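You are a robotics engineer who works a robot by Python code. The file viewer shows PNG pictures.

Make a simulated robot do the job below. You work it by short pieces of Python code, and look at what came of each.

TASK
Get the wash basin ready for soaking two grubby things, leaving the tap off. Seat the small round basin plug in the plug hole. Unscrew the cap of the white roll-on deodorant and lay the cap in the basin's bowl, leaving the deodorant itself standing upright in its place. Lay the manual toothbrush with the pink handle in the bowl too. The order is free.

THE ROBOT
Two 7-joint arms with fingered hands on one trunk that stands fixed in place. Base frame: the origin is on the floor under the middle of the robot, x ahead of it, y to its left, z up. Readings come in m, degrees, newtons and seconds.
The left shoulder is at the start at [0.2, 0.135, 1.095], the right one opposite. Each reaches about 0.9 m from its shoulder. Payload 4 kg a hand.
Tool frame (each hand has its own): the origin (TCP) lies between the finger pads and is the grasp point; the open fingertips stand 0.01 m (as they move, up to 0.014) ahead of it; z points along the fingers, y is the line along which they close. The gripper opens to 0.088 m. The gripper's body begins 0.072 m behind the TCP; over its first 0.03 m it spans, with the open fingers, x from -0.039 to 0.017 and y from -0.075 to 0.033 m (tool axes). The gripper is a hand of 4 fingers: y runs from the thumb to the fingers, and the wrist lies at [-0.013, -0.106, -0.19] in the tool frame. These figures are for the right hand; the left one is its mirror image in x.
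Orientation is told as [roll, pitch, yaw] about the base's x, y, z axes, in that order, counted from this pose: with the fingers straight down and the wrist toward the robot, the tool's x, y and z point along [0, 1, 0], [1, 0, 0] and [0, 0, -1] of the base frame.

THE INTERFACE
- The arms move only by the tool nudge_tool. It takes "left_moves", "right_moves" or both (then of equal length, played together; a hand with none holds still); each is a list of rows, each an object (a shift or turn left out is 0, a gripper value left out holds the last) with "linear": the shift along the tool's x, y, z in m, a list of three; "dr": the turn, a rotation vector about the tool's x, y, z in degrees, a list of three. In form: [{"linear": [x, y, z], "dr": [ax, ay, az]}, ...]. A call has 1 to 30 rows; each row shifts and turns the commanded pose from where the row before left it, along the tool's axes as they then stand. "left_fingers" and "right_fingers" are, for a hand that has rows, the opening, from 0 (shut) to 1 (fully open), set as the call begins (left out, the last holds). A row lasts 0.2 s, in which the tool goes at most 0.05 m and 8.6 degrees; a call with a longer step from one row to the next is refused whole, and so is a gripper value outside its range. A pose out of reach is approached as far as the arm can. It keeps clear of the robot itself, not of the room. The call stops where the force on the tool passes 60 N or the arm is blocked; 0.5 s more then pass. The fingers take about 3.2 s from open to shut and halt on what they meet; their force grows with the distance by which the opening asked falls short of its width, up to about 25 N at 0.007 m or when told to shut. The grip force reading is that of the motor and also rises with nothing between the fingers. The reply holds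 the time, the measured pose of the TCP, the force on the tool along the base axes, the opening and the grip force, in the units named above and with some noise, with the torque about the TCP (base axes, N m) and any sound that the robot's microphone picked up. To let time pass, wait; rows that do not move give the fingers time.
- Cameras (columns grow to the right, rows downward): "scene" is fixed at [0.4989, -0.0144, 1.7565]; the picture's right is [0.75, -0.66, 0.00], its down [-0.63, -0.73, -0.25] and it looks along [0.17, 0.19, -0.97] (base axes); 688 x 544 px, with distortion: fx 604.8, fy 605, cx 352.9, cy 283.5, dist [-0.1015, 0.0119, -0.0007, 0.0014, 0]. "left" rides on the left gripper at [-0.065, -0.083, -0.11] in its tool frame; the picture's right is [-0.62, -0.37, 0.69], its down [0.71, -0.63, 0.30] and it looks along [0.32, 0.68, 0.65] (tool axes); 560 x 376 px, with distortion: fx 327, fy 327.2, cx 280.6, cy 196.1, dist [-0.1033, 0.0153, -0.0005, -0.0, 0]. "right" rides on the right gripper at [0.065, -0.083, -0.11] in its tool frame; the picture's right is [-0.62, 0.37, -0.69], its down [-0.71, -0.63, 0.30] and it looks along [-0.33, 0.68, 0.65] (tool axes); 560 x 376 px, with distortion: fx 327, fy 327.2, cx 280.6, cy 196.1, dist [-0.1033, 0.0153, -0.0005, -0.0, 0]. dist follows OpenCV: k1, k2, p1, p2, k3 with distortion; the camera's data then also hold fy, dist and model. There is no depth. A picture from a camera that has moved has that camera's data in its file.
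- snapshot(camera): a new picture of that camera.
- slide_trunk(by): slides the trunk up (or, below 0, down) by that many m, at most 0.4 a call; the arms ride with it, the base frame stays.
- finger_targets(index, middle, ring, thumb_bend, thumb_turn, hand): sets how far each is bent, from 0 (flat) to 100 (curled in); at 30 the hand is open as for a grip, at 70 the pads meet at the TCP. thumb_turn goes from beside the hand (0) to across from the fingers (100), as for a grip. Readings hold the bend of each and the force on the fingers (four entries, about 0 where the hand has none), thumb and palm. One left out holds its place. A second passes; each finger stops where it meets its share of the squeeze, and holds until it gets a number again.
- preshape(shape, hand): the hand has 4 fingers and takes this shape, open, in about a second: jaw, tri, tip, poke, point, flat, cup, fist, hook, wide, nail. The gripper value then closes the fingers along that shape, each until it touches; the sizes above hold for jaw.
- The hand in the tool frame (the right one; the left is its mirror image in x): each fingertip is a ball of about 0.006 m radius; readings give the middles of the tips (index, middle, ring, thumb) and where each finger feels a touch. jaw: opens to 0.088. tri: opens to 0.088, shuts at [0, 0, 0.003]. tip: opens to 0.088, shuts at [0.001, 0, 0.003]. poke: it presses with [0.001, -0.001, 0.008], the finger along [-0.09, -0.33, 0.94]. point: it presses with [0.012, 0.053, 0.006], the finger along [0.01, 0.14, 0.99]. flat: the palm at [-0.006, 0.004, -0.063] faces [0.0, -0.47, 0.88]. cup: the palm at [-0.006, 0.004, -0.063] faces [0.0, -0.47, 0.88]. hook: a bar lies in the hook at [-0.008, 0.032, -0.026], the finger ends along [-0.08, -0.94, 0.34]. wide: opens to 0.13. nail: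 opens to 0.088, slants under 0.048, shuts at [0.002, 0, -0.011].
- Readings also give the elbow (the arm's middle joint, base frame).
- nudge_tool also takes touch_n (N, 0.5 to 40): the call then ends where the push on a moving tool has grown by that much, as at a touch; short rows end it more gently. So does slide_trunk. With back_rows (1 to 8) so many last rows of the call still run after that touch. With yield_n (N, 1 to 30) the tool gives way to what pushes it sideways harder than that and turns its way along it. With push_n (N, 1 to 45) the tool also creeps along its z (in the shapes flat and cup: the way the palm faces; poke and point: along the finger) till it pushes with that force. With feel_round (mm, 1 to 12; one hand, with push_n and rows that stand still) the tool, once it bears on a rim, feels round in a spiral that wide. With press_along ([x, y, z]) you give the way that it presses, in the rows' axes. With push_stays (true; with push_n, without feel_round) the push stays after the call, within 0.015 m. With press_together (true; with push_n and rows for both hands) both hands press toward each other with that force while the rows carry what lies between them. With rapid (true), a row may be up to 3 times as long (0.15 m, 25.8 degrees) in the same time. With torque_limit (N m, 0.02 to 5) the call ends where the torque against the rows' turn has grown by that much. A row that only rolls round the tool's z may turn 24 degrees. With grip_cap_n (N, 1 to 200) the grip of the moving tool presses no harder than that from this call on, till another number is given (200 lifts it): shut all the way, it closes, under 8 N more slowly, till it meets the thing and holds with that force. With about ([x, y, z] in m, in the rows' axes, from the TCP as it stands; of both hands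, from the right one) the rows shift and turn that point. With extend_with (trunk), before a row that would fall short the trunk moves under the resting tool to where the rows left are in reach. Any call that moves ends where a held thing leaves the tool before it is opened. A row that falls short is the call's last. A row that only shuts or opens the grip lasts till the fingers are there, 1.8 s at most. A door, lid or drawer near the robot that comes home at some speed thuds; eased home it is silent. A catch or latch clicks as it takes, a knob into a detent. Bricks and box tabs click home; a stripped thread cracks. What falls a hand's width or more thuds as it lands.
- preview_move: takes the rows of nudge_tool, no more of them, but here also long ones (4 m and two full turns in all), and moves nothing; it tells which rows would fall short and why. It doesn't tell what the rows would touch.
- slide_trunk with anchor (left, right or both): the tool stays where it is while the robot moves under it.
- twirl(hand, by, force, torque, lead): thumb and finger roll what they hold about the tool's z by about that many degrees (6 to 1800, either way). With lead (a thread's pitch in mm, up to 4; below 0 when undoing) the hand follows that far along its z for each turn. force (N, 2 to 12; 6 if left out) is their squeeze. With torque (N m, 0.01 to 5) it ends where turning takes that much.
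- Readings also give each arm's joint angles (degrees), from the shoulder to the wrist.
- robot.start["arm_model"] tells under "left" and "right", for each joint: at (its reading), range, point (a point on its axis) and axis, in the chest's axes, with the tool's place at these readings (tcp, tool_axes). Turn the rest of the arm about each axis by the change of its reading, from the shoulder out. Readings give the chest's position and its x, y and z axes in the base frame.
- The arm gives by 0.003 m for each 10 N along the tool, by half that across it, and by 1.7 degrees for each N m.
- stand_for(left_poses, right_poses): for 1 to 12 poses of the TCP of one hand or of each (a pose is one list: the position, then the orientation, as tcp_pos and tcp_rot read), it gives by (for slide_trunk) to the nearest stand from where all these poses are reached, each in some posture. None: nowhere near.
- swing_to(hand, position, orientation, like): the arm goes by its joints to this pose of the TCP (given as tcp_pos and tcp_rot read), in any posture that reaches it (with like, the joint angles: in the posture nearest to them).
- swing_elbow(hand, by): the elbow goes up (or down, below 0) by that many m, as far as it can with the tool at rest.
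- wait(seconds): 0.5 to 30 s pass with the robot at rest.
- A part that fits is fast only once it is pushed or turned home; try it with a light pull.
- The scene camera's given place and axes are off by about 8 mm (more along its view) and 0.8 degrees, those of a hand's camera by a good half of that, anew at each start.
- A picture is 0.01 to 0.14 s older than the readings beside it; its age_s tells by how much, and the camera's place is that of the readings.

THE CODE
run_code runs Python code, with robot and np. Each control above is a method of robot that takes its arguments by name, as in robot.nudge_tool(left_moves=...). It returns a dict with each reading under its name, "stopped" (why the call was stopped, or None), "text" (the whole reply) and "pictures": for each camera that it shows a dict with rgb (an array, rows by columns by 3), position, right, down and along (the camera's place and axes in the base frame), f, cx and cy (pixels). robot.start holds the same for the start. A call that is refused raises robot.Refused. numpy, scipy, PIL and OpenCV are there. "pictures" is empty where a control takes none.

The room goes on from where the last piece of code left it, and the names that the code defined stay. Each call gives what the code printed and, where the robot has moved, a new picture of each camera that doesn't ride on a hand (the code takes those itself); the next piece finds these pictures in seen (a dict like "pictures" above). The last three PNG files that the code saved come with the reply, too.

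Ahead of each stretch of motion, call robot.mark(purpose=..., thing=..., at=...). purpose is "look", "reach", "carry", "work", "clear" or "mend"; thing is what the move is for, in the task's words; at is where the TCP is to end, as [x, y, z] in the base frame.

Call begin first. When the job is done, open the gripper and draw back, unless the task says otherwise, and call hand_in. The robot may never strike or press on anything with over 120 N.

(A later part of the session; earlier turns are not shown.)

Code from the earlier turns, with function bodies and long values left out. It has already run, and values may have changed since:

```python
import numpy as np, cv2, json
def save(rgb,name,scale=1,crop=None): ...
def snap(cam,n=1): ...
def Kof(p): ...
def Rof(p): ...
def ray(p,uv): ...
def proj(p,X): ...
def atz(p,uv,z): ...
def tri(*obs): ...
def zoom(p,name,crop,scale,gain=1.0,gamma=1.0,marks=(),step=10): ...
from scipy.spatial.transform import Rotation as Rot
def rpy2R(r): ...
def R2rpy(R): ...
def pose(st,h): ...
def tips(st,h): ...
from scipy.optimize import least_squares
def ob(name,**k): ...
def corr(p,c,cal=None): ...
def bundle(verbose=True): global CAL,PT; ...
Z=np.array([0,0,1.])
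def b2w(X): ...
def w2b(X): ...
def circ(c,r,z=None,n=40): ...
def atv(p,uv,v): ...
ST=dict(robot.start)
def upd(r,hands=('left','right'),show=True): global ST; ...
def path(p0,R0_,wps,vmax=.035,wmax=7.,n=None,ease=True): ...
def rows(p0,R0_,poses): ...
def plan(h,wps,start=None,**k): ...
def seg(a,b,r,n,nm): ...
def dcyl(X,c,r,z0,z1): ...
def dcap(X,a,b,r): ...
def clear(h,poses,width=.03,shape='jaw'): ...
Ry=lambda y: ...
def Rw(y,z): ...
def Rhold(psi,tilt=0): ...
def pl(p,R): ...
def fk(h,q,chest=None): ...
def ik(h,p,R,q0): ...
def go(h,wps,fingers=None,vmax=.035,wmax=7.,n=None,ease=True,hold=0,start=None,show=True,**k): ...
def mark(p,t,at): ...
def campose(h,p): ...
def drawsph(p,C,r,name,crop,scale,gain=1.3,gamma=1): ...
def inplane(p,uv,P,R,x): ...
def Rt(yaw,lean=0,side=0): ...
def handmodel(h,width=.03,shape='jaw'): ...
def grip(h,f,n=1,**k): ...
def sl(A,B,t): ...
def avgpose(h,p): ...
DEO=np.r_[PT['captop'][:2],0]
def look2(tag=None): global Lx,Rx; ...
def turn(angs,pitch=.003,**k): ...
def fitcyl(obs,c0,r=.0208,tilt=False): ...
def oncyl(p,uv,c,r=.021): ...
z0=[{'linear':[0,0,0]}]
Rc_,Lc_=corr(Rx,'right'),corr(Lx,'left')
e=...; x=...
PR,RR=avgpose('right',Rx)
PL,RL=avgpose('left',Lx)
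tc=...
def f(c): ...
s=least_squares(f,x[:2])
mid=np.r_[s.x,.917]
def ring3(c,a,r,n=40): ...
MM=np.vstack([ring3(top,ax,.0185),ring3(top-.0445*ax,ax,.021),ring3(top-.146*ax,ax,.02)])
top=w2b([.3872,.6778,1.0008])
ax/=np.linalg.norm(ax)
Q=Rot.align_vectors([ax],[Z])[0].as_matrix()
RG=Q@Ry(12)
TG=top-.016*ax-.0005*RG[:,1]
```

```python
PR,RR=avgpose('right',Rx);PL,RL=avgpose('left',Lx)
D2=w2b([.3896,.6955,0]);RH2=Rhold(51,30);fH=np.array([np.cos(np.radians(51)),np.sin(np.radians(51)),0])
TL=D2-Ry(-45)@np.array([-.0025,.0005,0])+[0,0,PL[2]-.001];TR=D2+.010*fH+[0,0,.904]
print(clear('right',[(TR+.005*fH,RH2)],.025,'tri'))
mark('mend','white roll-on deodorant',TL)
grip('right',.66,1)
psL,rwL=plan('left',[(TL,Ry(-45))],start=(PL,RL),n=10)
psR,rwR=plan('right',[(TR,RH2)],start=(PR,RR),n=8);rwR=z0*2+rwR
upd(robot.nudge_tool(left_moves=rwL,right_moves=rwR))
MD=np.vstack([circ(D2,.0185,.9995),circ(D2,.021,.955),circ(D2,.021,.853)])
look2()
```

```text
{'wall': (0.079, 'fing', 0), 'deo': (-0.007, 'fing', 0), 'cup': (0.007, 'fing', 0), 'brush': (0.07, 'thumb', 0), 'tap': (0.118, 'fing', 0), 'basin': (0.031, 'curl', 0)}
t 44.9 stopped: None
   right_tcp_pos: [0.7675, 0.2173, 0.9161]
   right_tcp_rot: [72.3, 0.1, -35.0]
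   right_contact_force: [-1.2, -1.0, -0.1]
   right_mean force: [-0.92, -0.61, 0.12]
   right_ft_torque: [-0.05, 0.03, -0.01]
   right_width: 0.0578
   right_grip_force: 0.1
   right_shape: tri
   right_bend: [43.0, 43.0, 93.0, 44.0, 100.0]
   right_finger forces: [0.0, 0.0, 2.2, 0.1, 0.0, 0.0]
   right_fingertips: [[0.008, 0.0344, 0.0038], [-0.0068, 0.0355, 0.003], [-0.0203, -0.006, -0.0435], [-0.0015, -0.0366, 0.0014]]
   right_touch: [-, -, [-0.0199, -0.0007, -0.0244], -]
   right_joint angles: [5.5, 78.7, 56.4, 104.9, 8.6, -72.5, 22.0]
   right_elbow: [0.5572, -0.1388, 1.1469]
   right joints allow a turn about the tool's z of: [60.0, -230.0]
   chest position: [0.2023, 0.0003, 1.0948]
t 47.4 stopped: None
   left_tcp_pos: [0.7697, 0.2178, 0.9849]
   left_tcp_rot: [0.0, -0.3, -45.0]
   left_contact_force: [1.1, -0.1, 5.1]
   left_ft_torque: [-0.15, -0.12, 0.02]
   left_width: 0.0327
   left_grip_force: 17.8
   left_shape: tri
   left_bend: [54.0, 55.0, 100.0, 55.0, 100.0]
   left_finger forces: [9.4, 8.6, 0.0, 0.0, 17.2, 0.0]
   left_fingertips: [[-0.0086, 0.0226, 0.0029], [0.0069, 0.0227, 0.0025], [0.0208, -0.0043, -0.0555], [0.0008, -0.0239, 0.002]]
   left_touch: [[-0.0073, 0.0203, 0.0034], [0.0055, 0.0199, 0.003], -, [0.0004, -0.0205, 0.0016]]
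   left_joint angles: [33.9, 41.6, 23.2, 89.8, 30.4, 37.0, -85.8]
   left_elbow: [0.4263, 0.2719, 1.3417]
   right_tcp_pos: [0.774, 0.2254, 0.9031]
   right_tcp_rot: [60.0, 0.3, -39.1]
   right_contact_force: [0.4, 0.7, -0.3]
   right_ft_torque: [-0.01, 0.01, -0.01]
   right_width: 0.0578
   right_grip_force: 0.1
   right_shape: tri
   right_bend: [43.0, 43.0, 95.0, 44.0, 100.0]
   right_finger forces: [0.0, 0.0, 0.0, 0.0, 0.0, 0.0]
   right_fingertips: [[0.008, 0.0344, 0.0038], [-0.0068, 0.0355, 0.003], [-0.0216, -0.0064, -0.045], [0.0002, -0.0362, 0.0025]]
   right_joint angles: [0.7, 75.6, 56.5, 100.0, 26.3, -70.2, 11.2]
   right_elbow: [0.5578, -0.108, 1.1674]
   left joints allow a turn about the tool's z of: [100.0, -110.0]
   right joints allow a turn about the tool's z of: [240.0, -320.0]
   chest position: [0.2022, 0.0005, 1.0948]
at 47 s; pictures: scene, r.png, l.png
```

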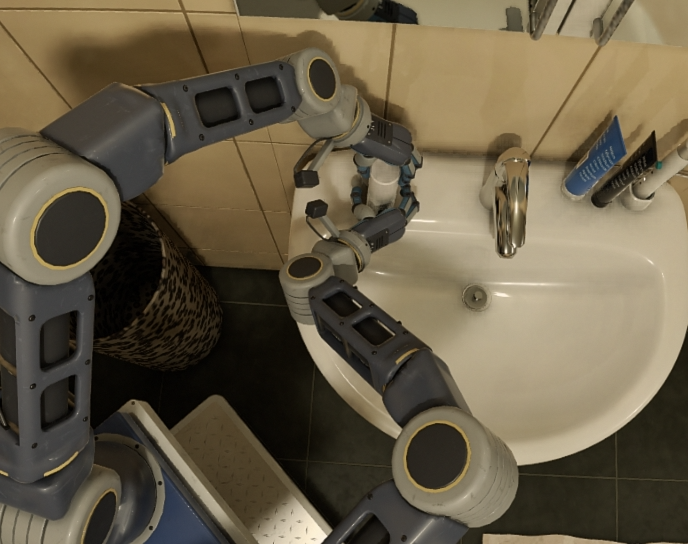

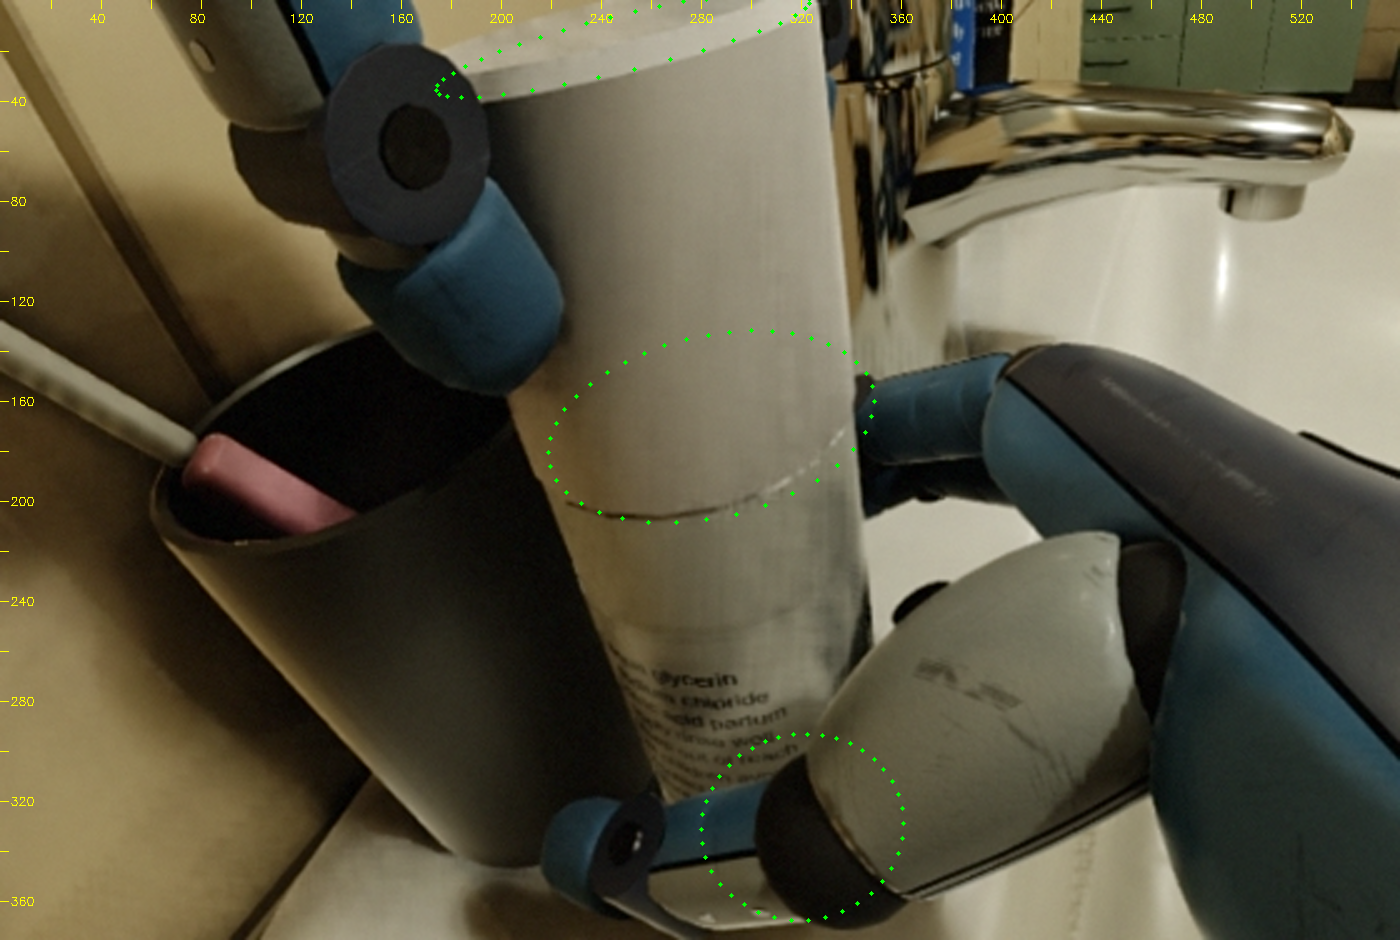

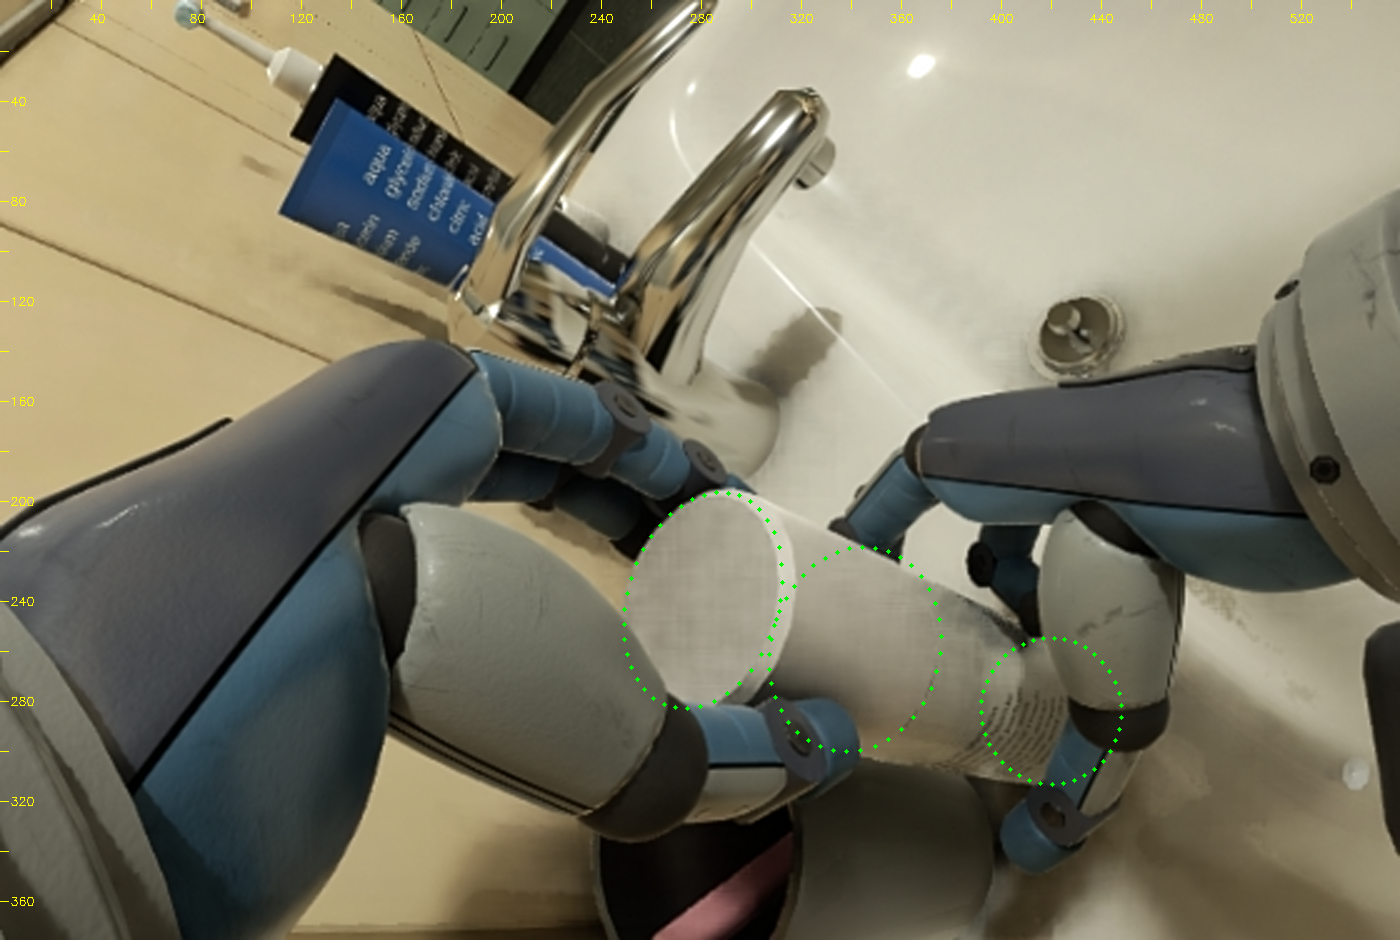

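```python
print('label',oncyl(corr(Rx,'right'),(294,270),D2),oncyl(corr(Rx,'right'),(263,270),D2))
PR,RR=avgpose('right',Rx);print(b2w(PR),RR.T@(D2+[0,0,PR[2]]-PR))
TR=D2+.0155*fH+[0,0,.903]
mark('mend','white roll-on deodorant',TR)
go('right',[(TR,RH2)],start=(PR,RR),n=4,hold=1,fingers=0,grip_cap_n=200)
print(ST['left_contact_force'],ST['left_ft_torque'])
look2()
```

```text
label (158.5, np.float64(0.9282)) (125.7, np.float64(0.9251))
[0.38850039 0.70734044 0.90313388] [-0.00593722 -0.00011673 -0.01030248]
t 48.8 stopped: None
   right_tcp_pos: [0.7764, 0.2271, 0.9034]
   right_tcp_rot: [59.8, -0.2, -38.7]
   right_contact_force: [-0.8, -3.2, 0.1]
   right_ft_torque: [0.03, 0.03, -0.02]
   right_width: 0.0293
   right_grip_force: 12.2
   right_shape: tri
   right_bend: [59.0, 54.0, 95.0, 55.0, 100.0]
   right_finger forces: [2.0, 0.3, 2.4, 0.1, 0.5, 0.1]
   right_fingertips: [[0.008, 0.0172, 0.0044], [-0.008, 0.0223, 0.004], [-0.0198, -0.0058, -0.0473], [-0.0001, -0.0239, 0.0026]]
   right_touch: [[0.0087, 0.0199, -0.0128], [-0.0094, 0.018, 0.0027], [-0.0183, -0.0013, -0.0274], [-0.0017, -0.0204, -0.0036]]
   right_joint angles: [0.5, 75.6, 56.3, 99.5, 26.0, -69.8, 10.9]
   right_elbow: [0.5546, -0.1073, 1.1623]
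   right joints allow a turn about the tool's z of: [240.0, -310.0]
   chest position: [0.2022, 0.0004, 1.0948]
uvz [0.3884 0.7096 0.9034]
[1.1, 1.4, 6.6] [-0.12, -0.09, 0.04]
at 49 s; pictures: scene, r.png, l.png
```

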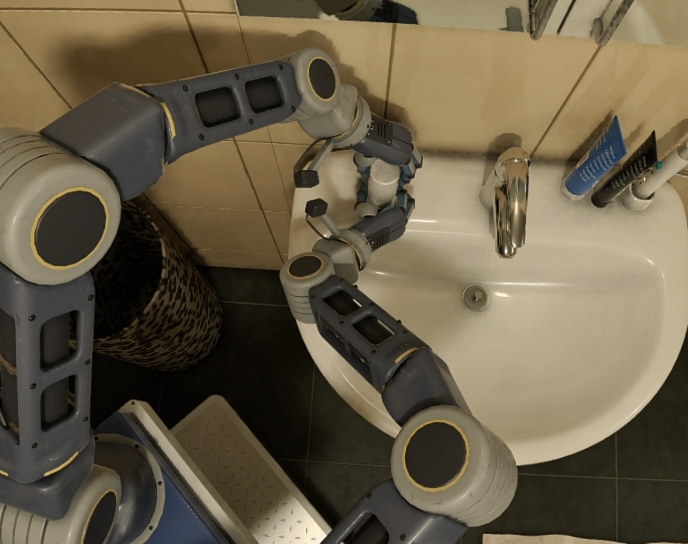

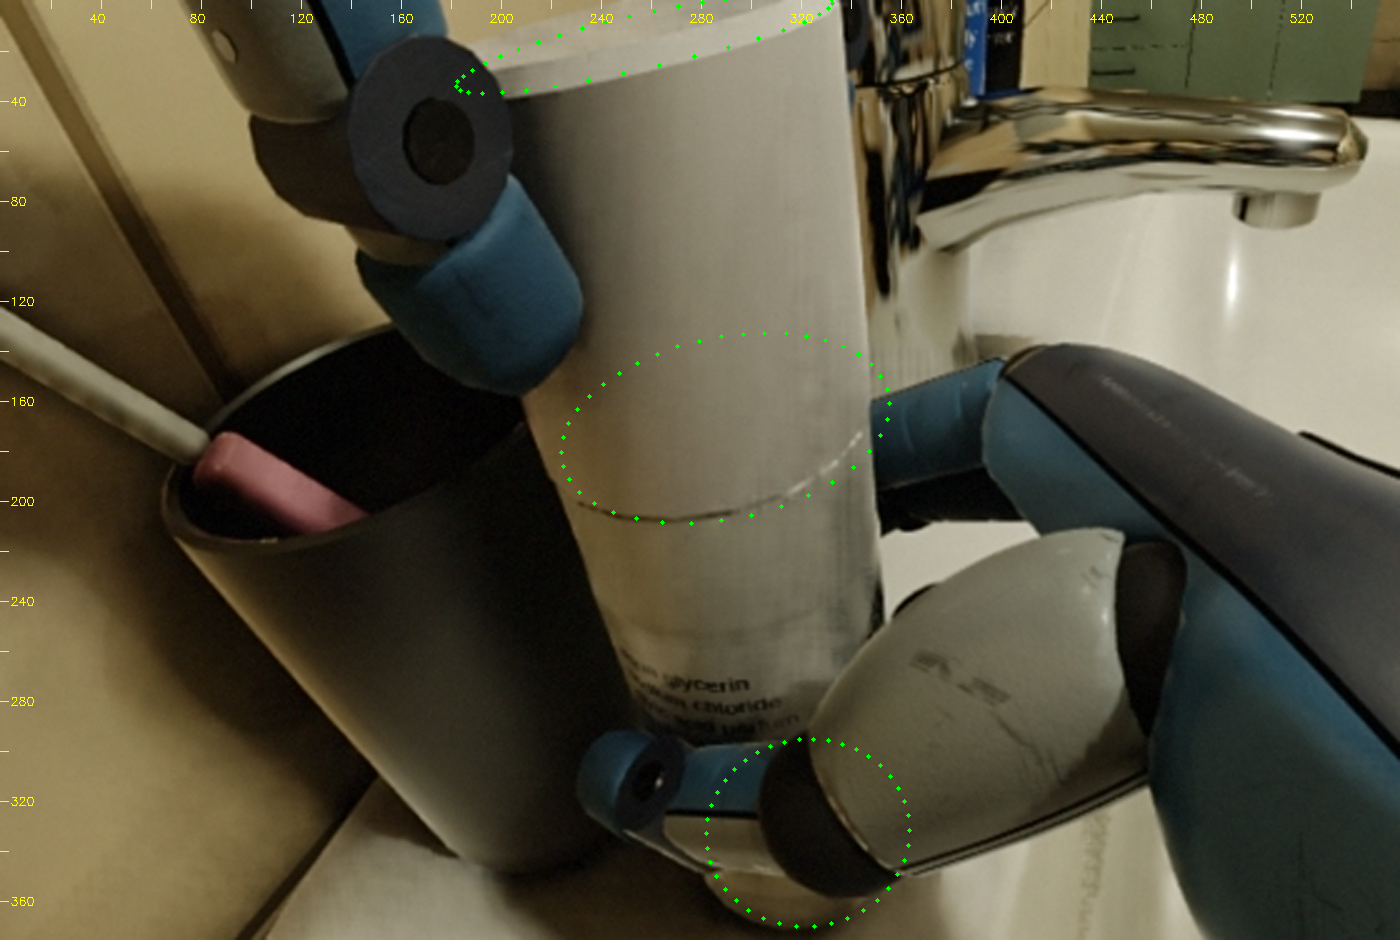

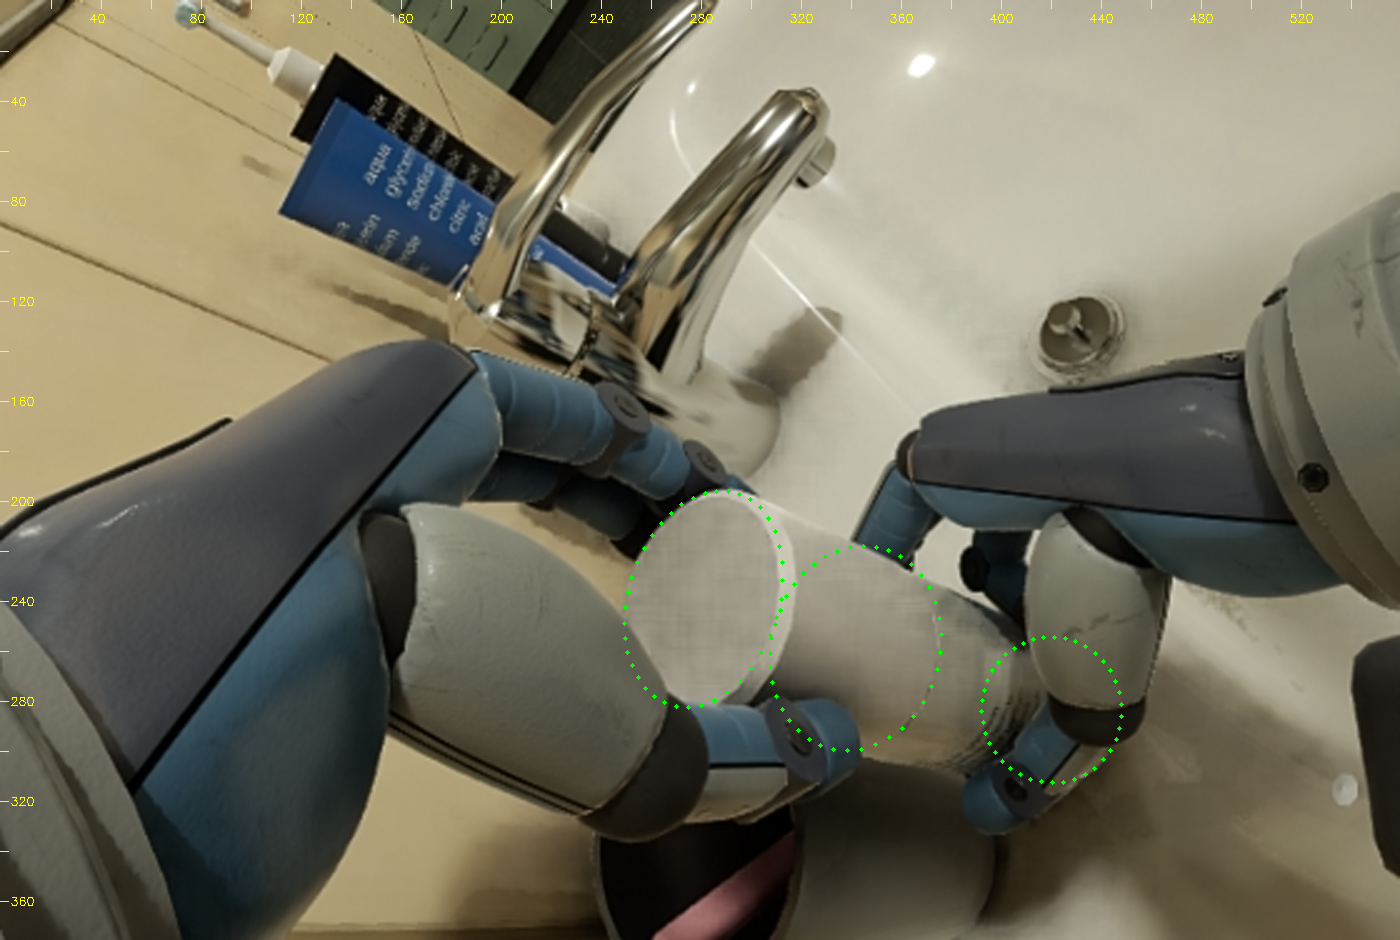

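```python
PL,RL=avgpose('left',Lx)
mark('mend','cap of the roll-on deodorant',PL+RL@[-.0055,0,0])
upd(robot.nudge_tool(left_moves=z0*2+[{'linear':[-.00275,0,0]}]*2,left_fingers=.54,grip_cap_n=200))
r=robot.nudge_tool(left_moves=z0*2,left_fingers=0);upd(r)
look2()
PL,RL=avgpose('left',Lx);print(RL.T@(D2+[0,0,PL[2]]-PL))
```

```text
t 51.5 stopped: None
   left_tcp_pos: [0.7655, 0.2148, 0.9844]
   left_tcp_rot: [-0.2, 0.1, -44.7]
   left_contact_force: [0.1, 0.6, -0.3]
   left_ft_torque: [-0.01, -0.03, -0.01]
   left_width: 0.0478
   left_grip_force: 0.1
   left_shape: tri
   left_bend: [48.0, 48.0, 95.0, 48.0, 100.0]
   left_finger forces: [0.0, 0.1, 0.0, 0.0, 0.0, 0.0]
   left_fingertips: [[-0.0068, 0.0303, 0.0032], [0.0072, 0.0297, 0.0039], [0.0211, -0.0061, -0.046], [0.0002, -0.0308, 0.003]]
   left_joint angles: [33.7, 41.0, 23.1, 91.0, 30.6, 36.4, -85.5]
   left_elbow: [0.4259, 0.2694, 1.3445]
   right_tcp_pos: [0.7761, 0.2289, 0.9021]
   right_tcp_rot: [59.8, -0.2, -38.7]
   right_contact_force: [0.1, -0.3, 0.3]
   right_ft_torque: [0.0, -0.01, 0.0]
   right_width: 0.0252
   right_grip_force: 17.3
   right_shape: tri
   right_bend: [64.0, 59.0, 100.0, 59.0, 100.0]
   right_finger forces: [7.4, 6.8, 5.6, 0.0, 16.5, 0.1]
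   right_fingertips: [[0.0074, 0.0128, 0.0034], [-0.007, 0.0186, 0.0037], [-0.0211, -0.0035, -0.0547], [0.0, -0.0204, 0.0018]]
   right_touch: [[0.0084, 0.019, -0.0144], [-0.0086, 0.0167, 0.0009], [-0.0199, 0.0039, -0.0291], [-0.0012, -0.0198, -0.005]]
   right_joint angles: [0.3, 75.6, 56.3, 99.4, 26.0, -69.8, 10.9]
   right_elbow: [0.5561, -0.1042, 1.1659]
   left joints allow a turn about the tool's z of: [100.0, -110.0]
   chest position: [0.2024, 0.0005, 1.0947]
t 53.2 stopped: None
   left_tcp_pos: [0.7655, 0.215, 0.9843]
   left_tcp_rot: [-0.2, 0.1, -44.7]
   left_contact_force: [0.6, 1.0, 0.0]
   left_mean force: [0.13, -0.14, 0.07]
   left_ft_torque: [0.01, 0.01, -0.01]
   left_width: 0.032
   left_grip_force: 17.5
   left_shape: tri
   left_bend: [56.0, 54.0, 99.0, 55.0, 100.0]
   left_finger forces: [9.2, 8.5, 0.0, 0.0, 17.2, 0.1]
   left_fingertips: [[-0.008, 0.0213, 0.0029], [0.0084, 0.0237, 0.0031], [0.021, -0.0057, -0.0516], [0.0009, -0.0251, 0.003]]
   left_touch: [[-0.0067, 0.0173, 0.0028], [0.0063, 0.0213, 0.0033], -, [0.0004, -0.0234, 0.0033]]
   left_joint angles: [33.7, 41.0, 23.1, 90.9, 30.6, 36.5, -85.5]
   left_elbow: [0.4259, 0.2694, 1.3445]
   right_tcp_pos: [0.7761, 0.2288, 0.9022]
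   right_tcp_rot: [60.0, -0.2, -38.6]
   right_contact_force: [-0.7, 0.2, -0.7]
   right_mean force: [-0.18, -0.15, -0.05]
   right_ft_torque: [0.03, -0.06, 0.0]
   right_width: 0.0252
   right_grip_force: 17.1
   right_shape: tri
   right_bend: [64.0, 59.0, 100.0, 59.0, 100.0]
   right_finger forces: [6.5, 7.0, 6.1, 0.1, 16.3, 0.0]
   right_fingertips: [[0.0063, 0.0144, 0.0032], [-0.007, 0.0186, 0.0037], [-0.0211, -0.0035, -0.0547], [0.0, -0.0204, 0.0018]]
   right_touch: [[0.0083, 0.019, -0.0136], [-0.0088, 0.0164, 0.0009], [-0.0199, 0.0047, -0.029], [-0.0014, -0.0196, -0.0058]]
   right_joint angles: [0.4, 75.6, 56.3, 99.4, 25.9, -69.8, 10.9]
   right_elbow: [0.5544, -0.1064, 1.166]
   left joints allow a turn about the tool's z of: [100.0, -110.0]
   chest position: [0.2024, 0.0005, 1.0947]
[ 1.84995198e-03  1.56588167e-04 -7.68997815e-06]
at 53 s; pictures: scene, r.png, l.png
```

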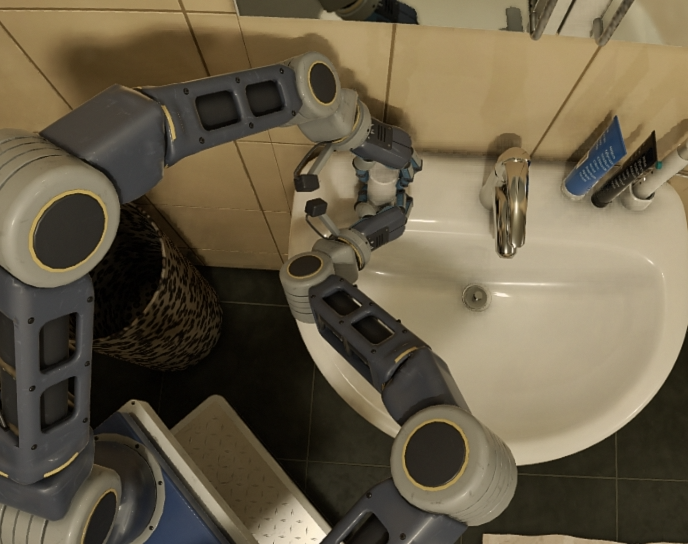

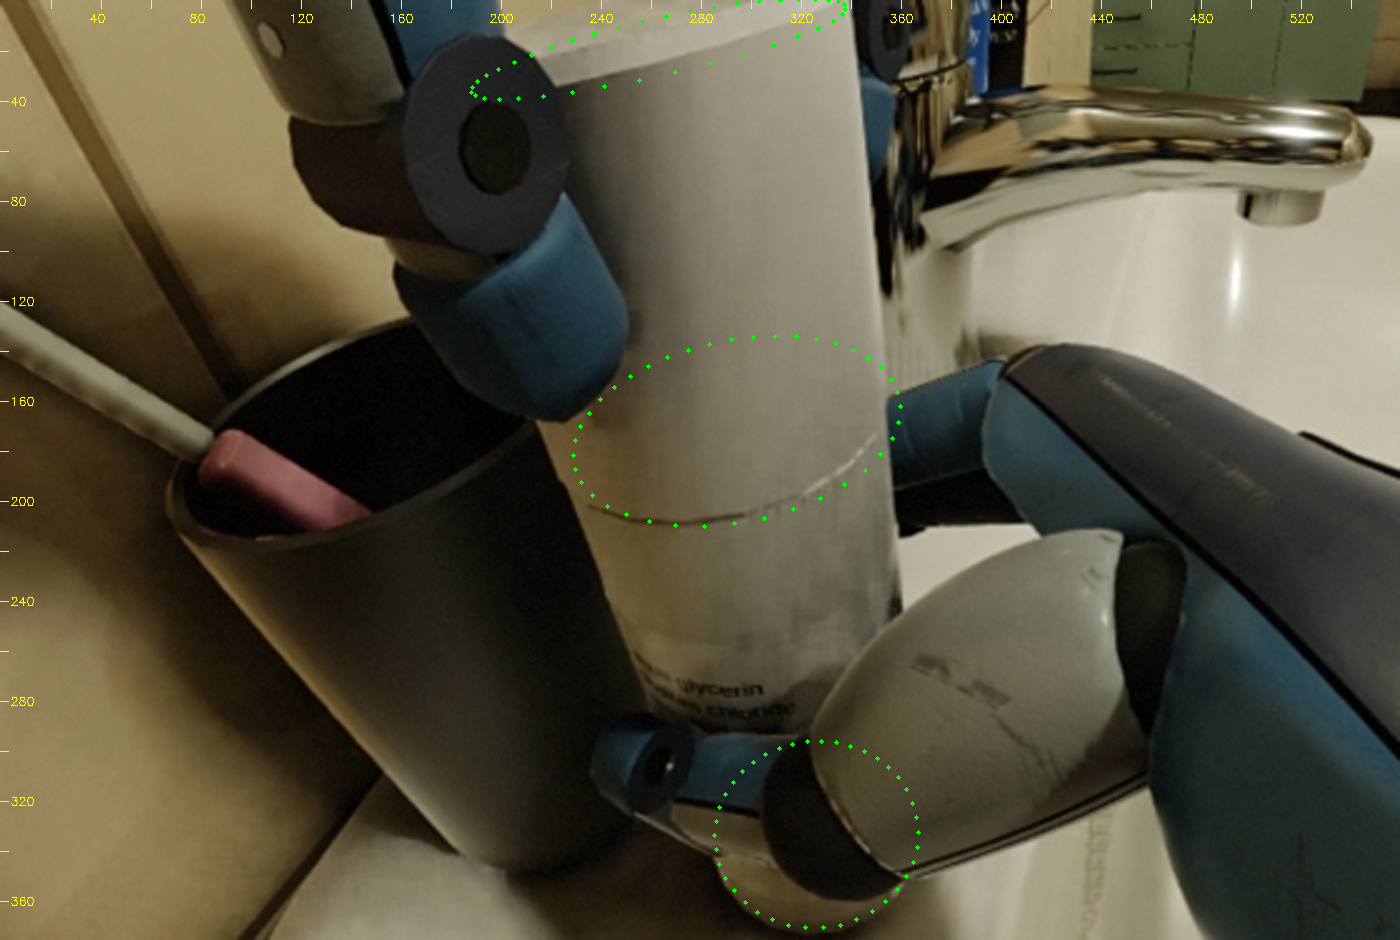

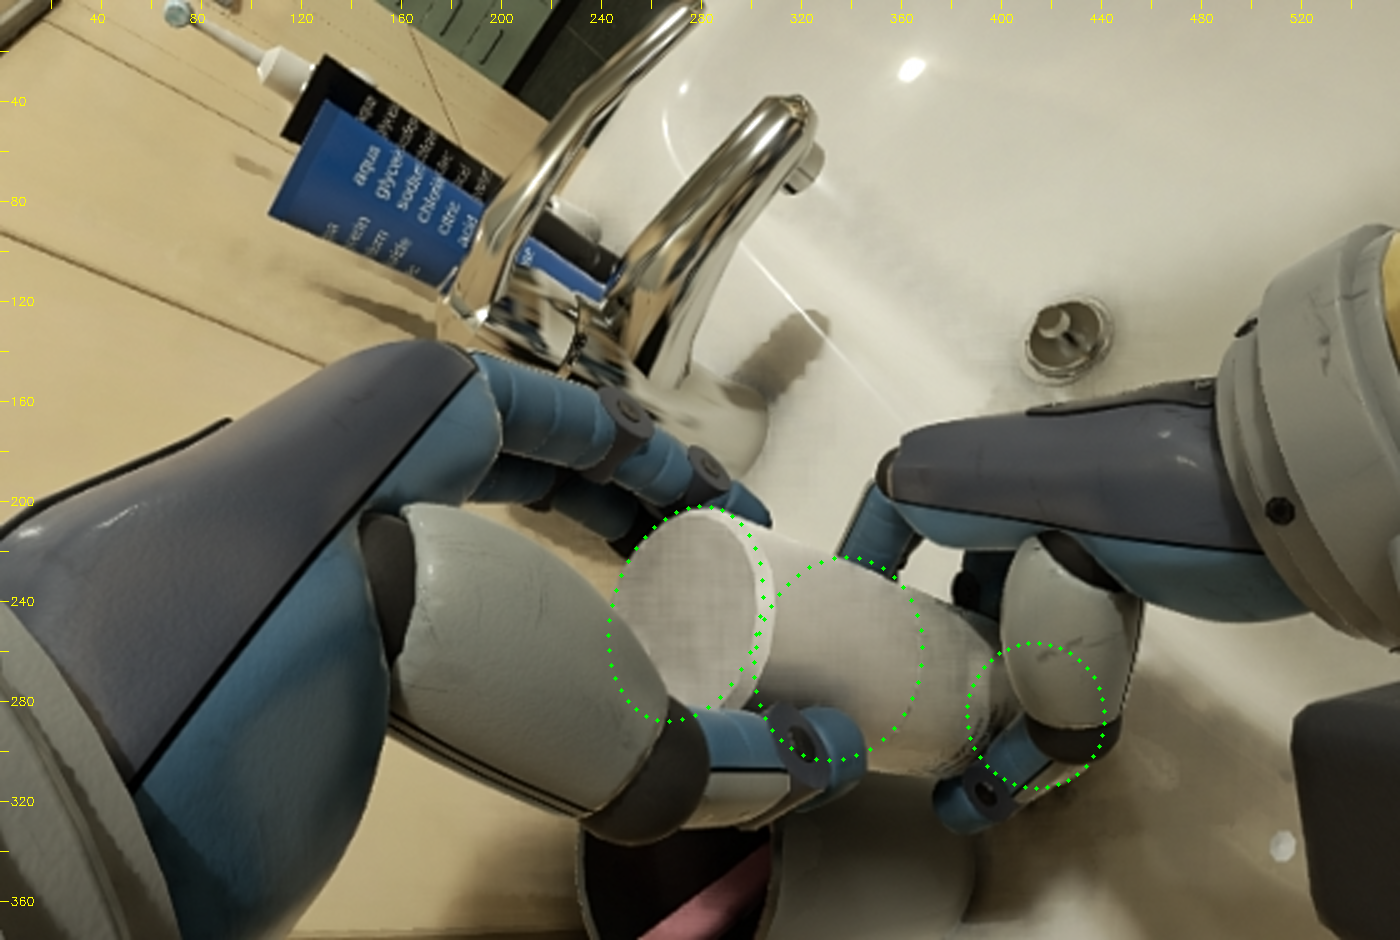

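```python
mark('work','cap of the roll-on deodorant',PL)
r=upd(robot.nudge_tool(left_moves=z0*2,right_moves=z0*2,left_fingers=0,right_fingers=0,grip_cap_n=60))
```

```text
t 53.8 stopped: None
   left_tcp_pos: [0.7656, 0.215, 0.9842]
   left_tcp_rot: [-0.2, 0.1, -44.7]
   left_contact_force: [0.3, 0.0, 0.8]
   left_mean force: [0.57, 0.37, -0.29]
   left_ft_torque: [0.0, -0.01, -0.02]
   left_width: 0.032
   left_grip_force: 17.8
   left_shape: tri
   left_bend: [56.0, 54.0, 100.0, 55.0, 100.0]
   left_finger forces: [9.3, 8.0, 0.0, 0.0, 17.4, 0.0]
   left_fingertips: [[-0.0082, 0.0203, 0.0031], [0.0084, 0.0237, 0.0031], [0.0207, -0.005, -0.0536], [0.0002, -0.027, 0.002]]
   left_touch: [[-0.0071, 0.0179, 0.0031], [0.0067, 0.0208, 0.003], -, [-0.0008, -0.0226, 0.0031]]
   left_joint angles: [33.6, 41.0, 23.1, 90.9, 30.5, 36.4, -85.4]
   left_elbow: [0.4259, 0.2694, 1.3445]
   right_tcp_pos: [0.776, 0.2288, 0.9022]
   right_tcp_rot: [60.0, -0.2, -38.6]
   right_contact_force: [-0.9, -0.9, 0.3]
   right_mean force: [-0.6, -0.26, -0.3]
   right_ft_torque: [0.04, -0.03, -0.01]
   right_width: 0.0252
   right_grip_force: 17.6
   right_shape: tri
   right_bend: [64.0, 59.0, 100.0, 59.0, 100.0]
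   right_finger forces: [6.4, 7.2, 6.1, 0.1, 16.3, 0.0]
   right_fingertips: [[0.0063, 0.0144, 0.0032], [-0.007, 0.0186, 0.0037], [-0.0211, -0.0035, -0.0547], [0.0, -0.0204, 0.0018]]
   right_touch: [[0.0074, 0.0191, -0.0149], [-0.008, 0.0161, 0.0013], [-0.0209, 0.0039, -0.0287], [-0.0017, -0.0193, -0.0051]]
   right_joint angles: [0.4, 75.6, 56.3, 99.4, 25.9, -69.8, 10.9]
   right_elbow: [0.5543, -0.1076, 1.167]
   left joints allow a turn about the tool's z of: [100.0, -110.0]
   right joints allow a turn about the tool's z of: [240.0, -310.0]
   chest position: [0.2024, 0.0005, 1.0947]
at 54 s; pictures: scene
```

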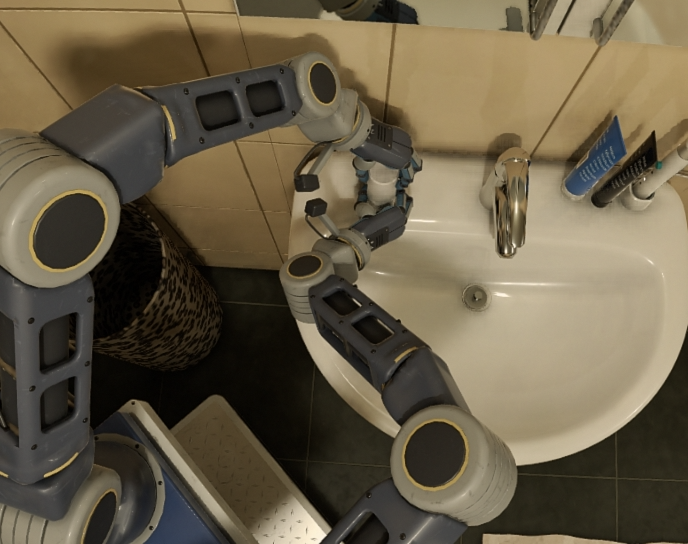

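```python
r=upd(robot.nudge_tool(left_moves=z0*2,right_moves=z0*2,left_fingers=0.05,right_fingers=0.05,grip_cap_n=24.5),show=False)
for h in('left','right'): print(ST[h+'_grip_force'],ST[h+'_finger forces'],ST[h+'_width'])
print(r['text'][-300:])
```

```text
17.2 [9.4, 7.9, 0.1, 0.0, 17.3, 0.0] 0.032
16.9 [5.4, 8.1, 6.1, 0.0, 16.1, 0.0] 0.0252
, 1.167]
left joints allow a turn about the tool's z of: [100.0, -110.0]
right joints allow a turn about the tool's z of: [240.0, -310.0]
trunk travel left (down, up): [-0.55, 0.22]
chest position: [0.2024, 0.0005, 1.0947]
chest axes: [[1.0, 0.0, -0.0018], [0.0, 1.0, -0.0004], [0.0018, 0.0004, 1.0]]
at 54 s; pictures: scene
```

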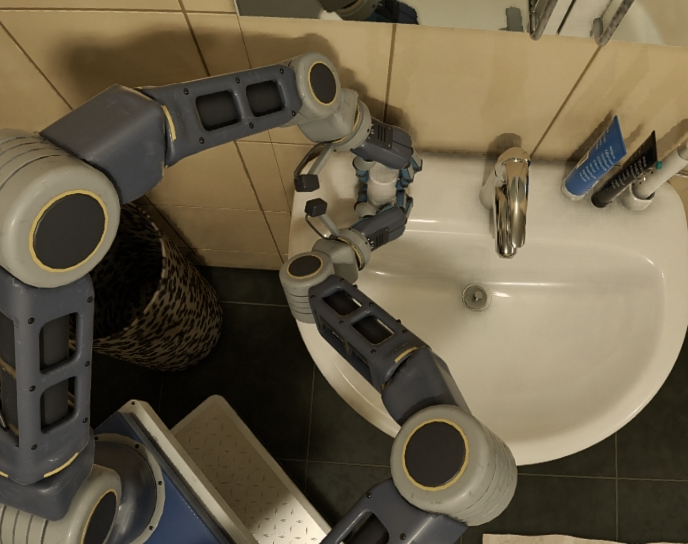

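```python
AB=[.002,-.0005,0]
R_pre,L_pre=Rx,Lx
turn([2,4,5,5,4],torque_limit=.8,left_fingers=0,grip_cap_n=200)
look2()
```

```text
t 55.9 stopped: None
   left_tcp_pos: [0.7658, 0.2127, 0.9845]
   left_tcp_rot: [-0.2, -0.1, -25.2]
   left_contact_force: [0.4, -1.6, 0.6]
   left_ft_torque: [0.03, -0.03, -0.29]
   left_width: 0.0287
   left_grip_force: 25.1
   left_shape: tri
   left_bend: [59.0, 53.0, 100.0, 60.0, 100.0]
   left_finger forces: [12.4, 12.3, 0.1, 0.0, 18.8, 0.1]
   left_fingertips: [[-0.008, 0.0178, 0.0032], [0.0046, 0.024, 0.0045], [0.0207, -0.0033, -0.055], [0.005, -0.025, 0.0013]]
   left_touch: [[-0.0063, 0.0158, 0.0026], [0.005, 0.0211, 0.0035], -, [0.0064, -0.0228, 0.002]]
   left_joint angles: [30.0, 36.3, 19.5, 98.9, 36.4, 21.8, -73.4]
   left_elbow: [0.4155, 0.2458, 1.3653]
   right_tcp_pos: [0.7761, 0.2293, 0.9023]
   right_tcp_rot: [59.8, -0.4, -38.2]
   right_contact_force: [0.5, 1.2, 0.6]
   right_ft_torque: [-0.11, -0.07, 0.22]
   right_width: 0.0242
   right_grip_force: 24.8
   right_shape: tri
   right_bend: [64.0, 59.0, 100.0, 59.0, 100.0]
   right_finger forces: [9.1, 11.2, 11.6, 0.0, 22.6, 0.1]
   right_fingertips: [[0.0076, 0.013, 0.0022], [-0.0081, 0.0184, 0.0033], [-0.0211, -0.0035, -0.0547], [-0.0001, -0.019, 0.0022]]
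   right_touch: [[0.0088, 0.0198, -0.0146], [-0.0087, 0.0158, 0.0011], [-0.0202, 0.0044, -0.0299], [-0.0007, -0.0197, -0.0072]]
   right_joint angles: [0.4, 75.5, 56.2, 99.4, 25.9, -69.4, 10.6]
   right_elbow: [0.5542, -0.1051, 1.1642]
   left joints allow a turn about the tool's z of: [120.0, -90.0]
   chest position: [0.2023, 0.0004, 1.0947]
at 56 s; pictures: scene, r.png, l.png
```

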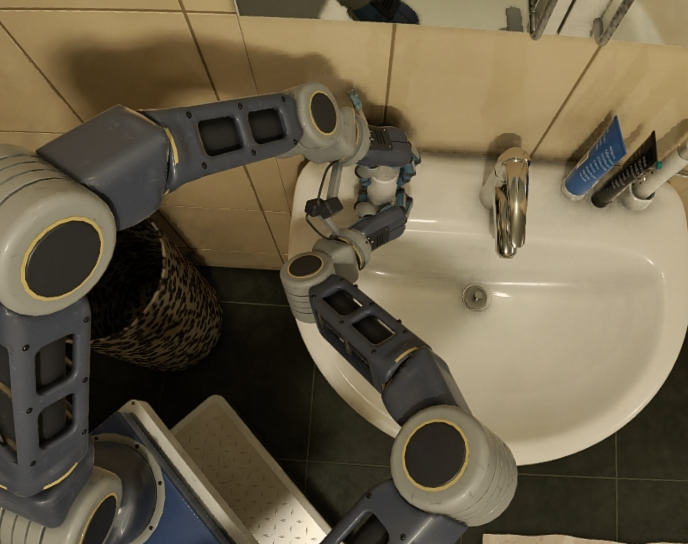

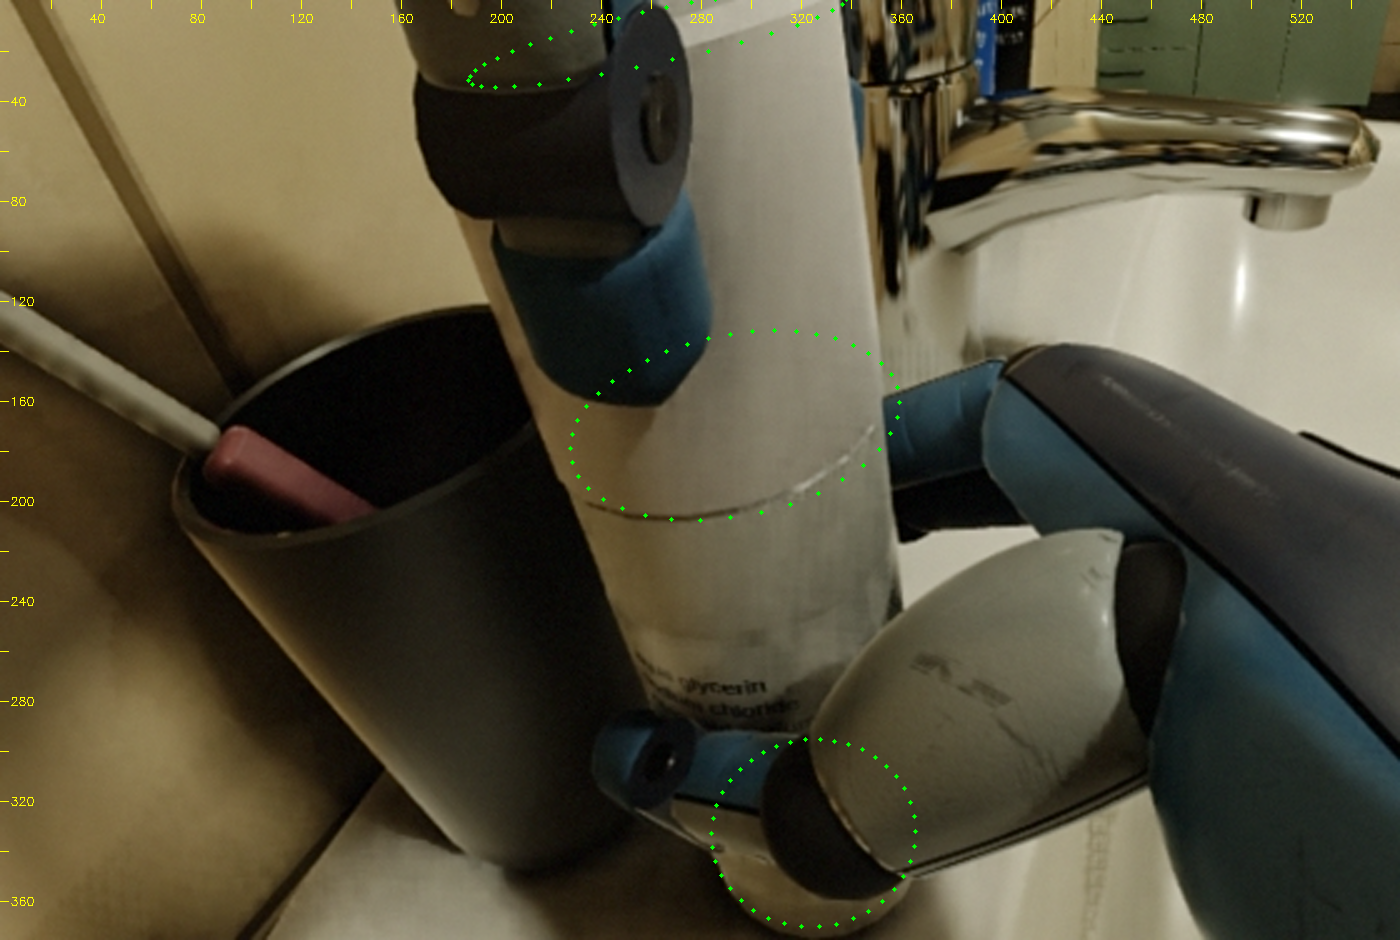

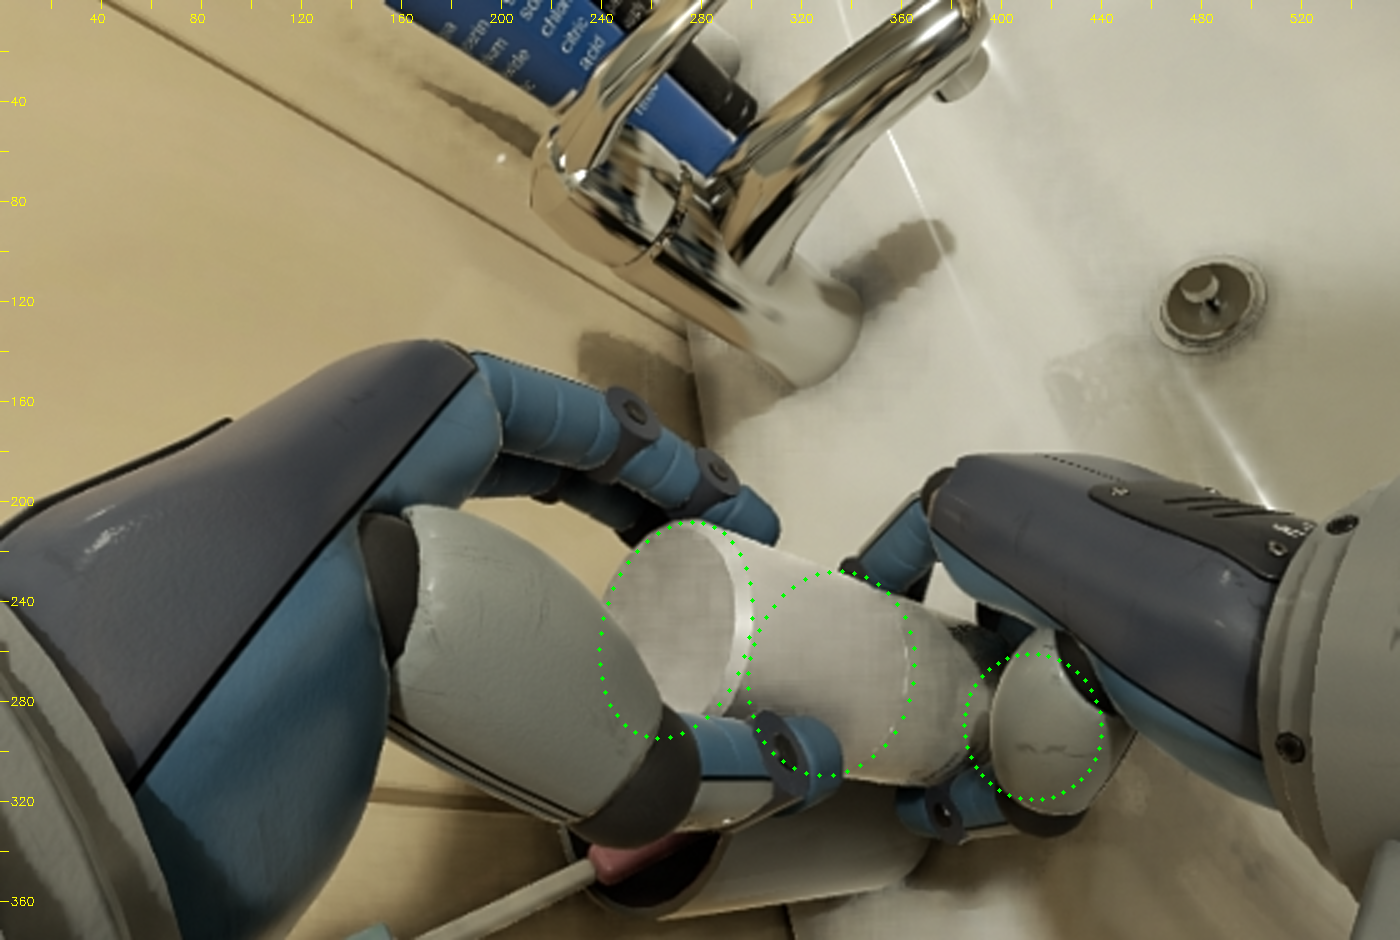

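```python
PL,RL=avgpose('left',Lx);print(RL.T@(D2+[0,0,PL[2]]-PL))
AB=[.004,-.0015,0]
turn([3,4,4,3],torque_limit=.8)
look2()
```

```text
[ 4.13169253e-03 -8.54536589e-04 -1.41398933e-05]
t 57.0 stopped: None
   left_tcp_pos: [0.7678, 0.2127, 0.9841]
   left_tcp_rot: [-0.4, -0.1, -12.0]
   left_contact_force: [-0.6, -4.1, 0.4]
   left_ft_torque: [0.0, -0.01, -0.55]
   left_width: 0.0278
   left_grip_force: 24.9
   left_shape: tri
   left_bend: [61.0, 54.0, 100.0, 60.0, 100.0]
   left_finger forces: [12.3, 13.6, 0.1, 0.1, 21.0, 0.0]
   left_fingertips: [[-0.0079, 0.0164, 0.0029], [0.0061, 0.0241, 0.0031], [0.0207, -0.0033, -0.055], [0.0043, -0.0241, 0.0014]]
   left_touch: [[-0.0066, 0.014, 0.0038], [0.0054, 0.0217, 0.0027], -, [0.0033, -0.02, 0.0016]]
   left_joint angles: [23.6, 33.6, 13.3, 102.6, 39.1, 13.8, -62.3]
   left_elbow: [0.4148, 0.2207, 1.3763]
   right_tcp_pos: [0.7771, 0.2297, 0.9046]
   right_tcp_rot: [59.5, -0.5, -37.7]
   right_contact_force: [2.1, 3.5, 2.5]
   right_ft_torque: [-0.28, 0.08, 0.55]
   right_width: 0.0233
   right_grip_force: 24.0
   right_shape: tri
   right_bend: [65.0, 59.0, 100.0, 60.0, 100.0]
   right_finger forces: [10.4, 12.7, 17.8, 0.0, 24.2, 0.0]
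   right_fingertips: [[0.0076, 0.013, 0.0022], [-0.0081, 0.0184, 0.0033], [-0.0211, -0.0035, -0.0547], [-0.0005, -0.0199, 0.0016]]
   right_touch: [[0.0097, 0.0193, -0.0147], [-0.009, 0.016, 0.001], [-0.0203, 0.0047, -0.0295], [-0.0005, -0.0198, -0.0076]]
   right_joint angles: [0.5, 75.4, 56.2, 99.3, 25.9, -68.8, 10.2]
   right_elbow: [0.5542, -0.1051, 1.1642]
   left joints allow a turn about the tool's z of: [130.0, -70.0]
   chest position: [0.2023, 0.0004, 1.0947]
at 57 s; pictures: scene, r.png, l.png
```

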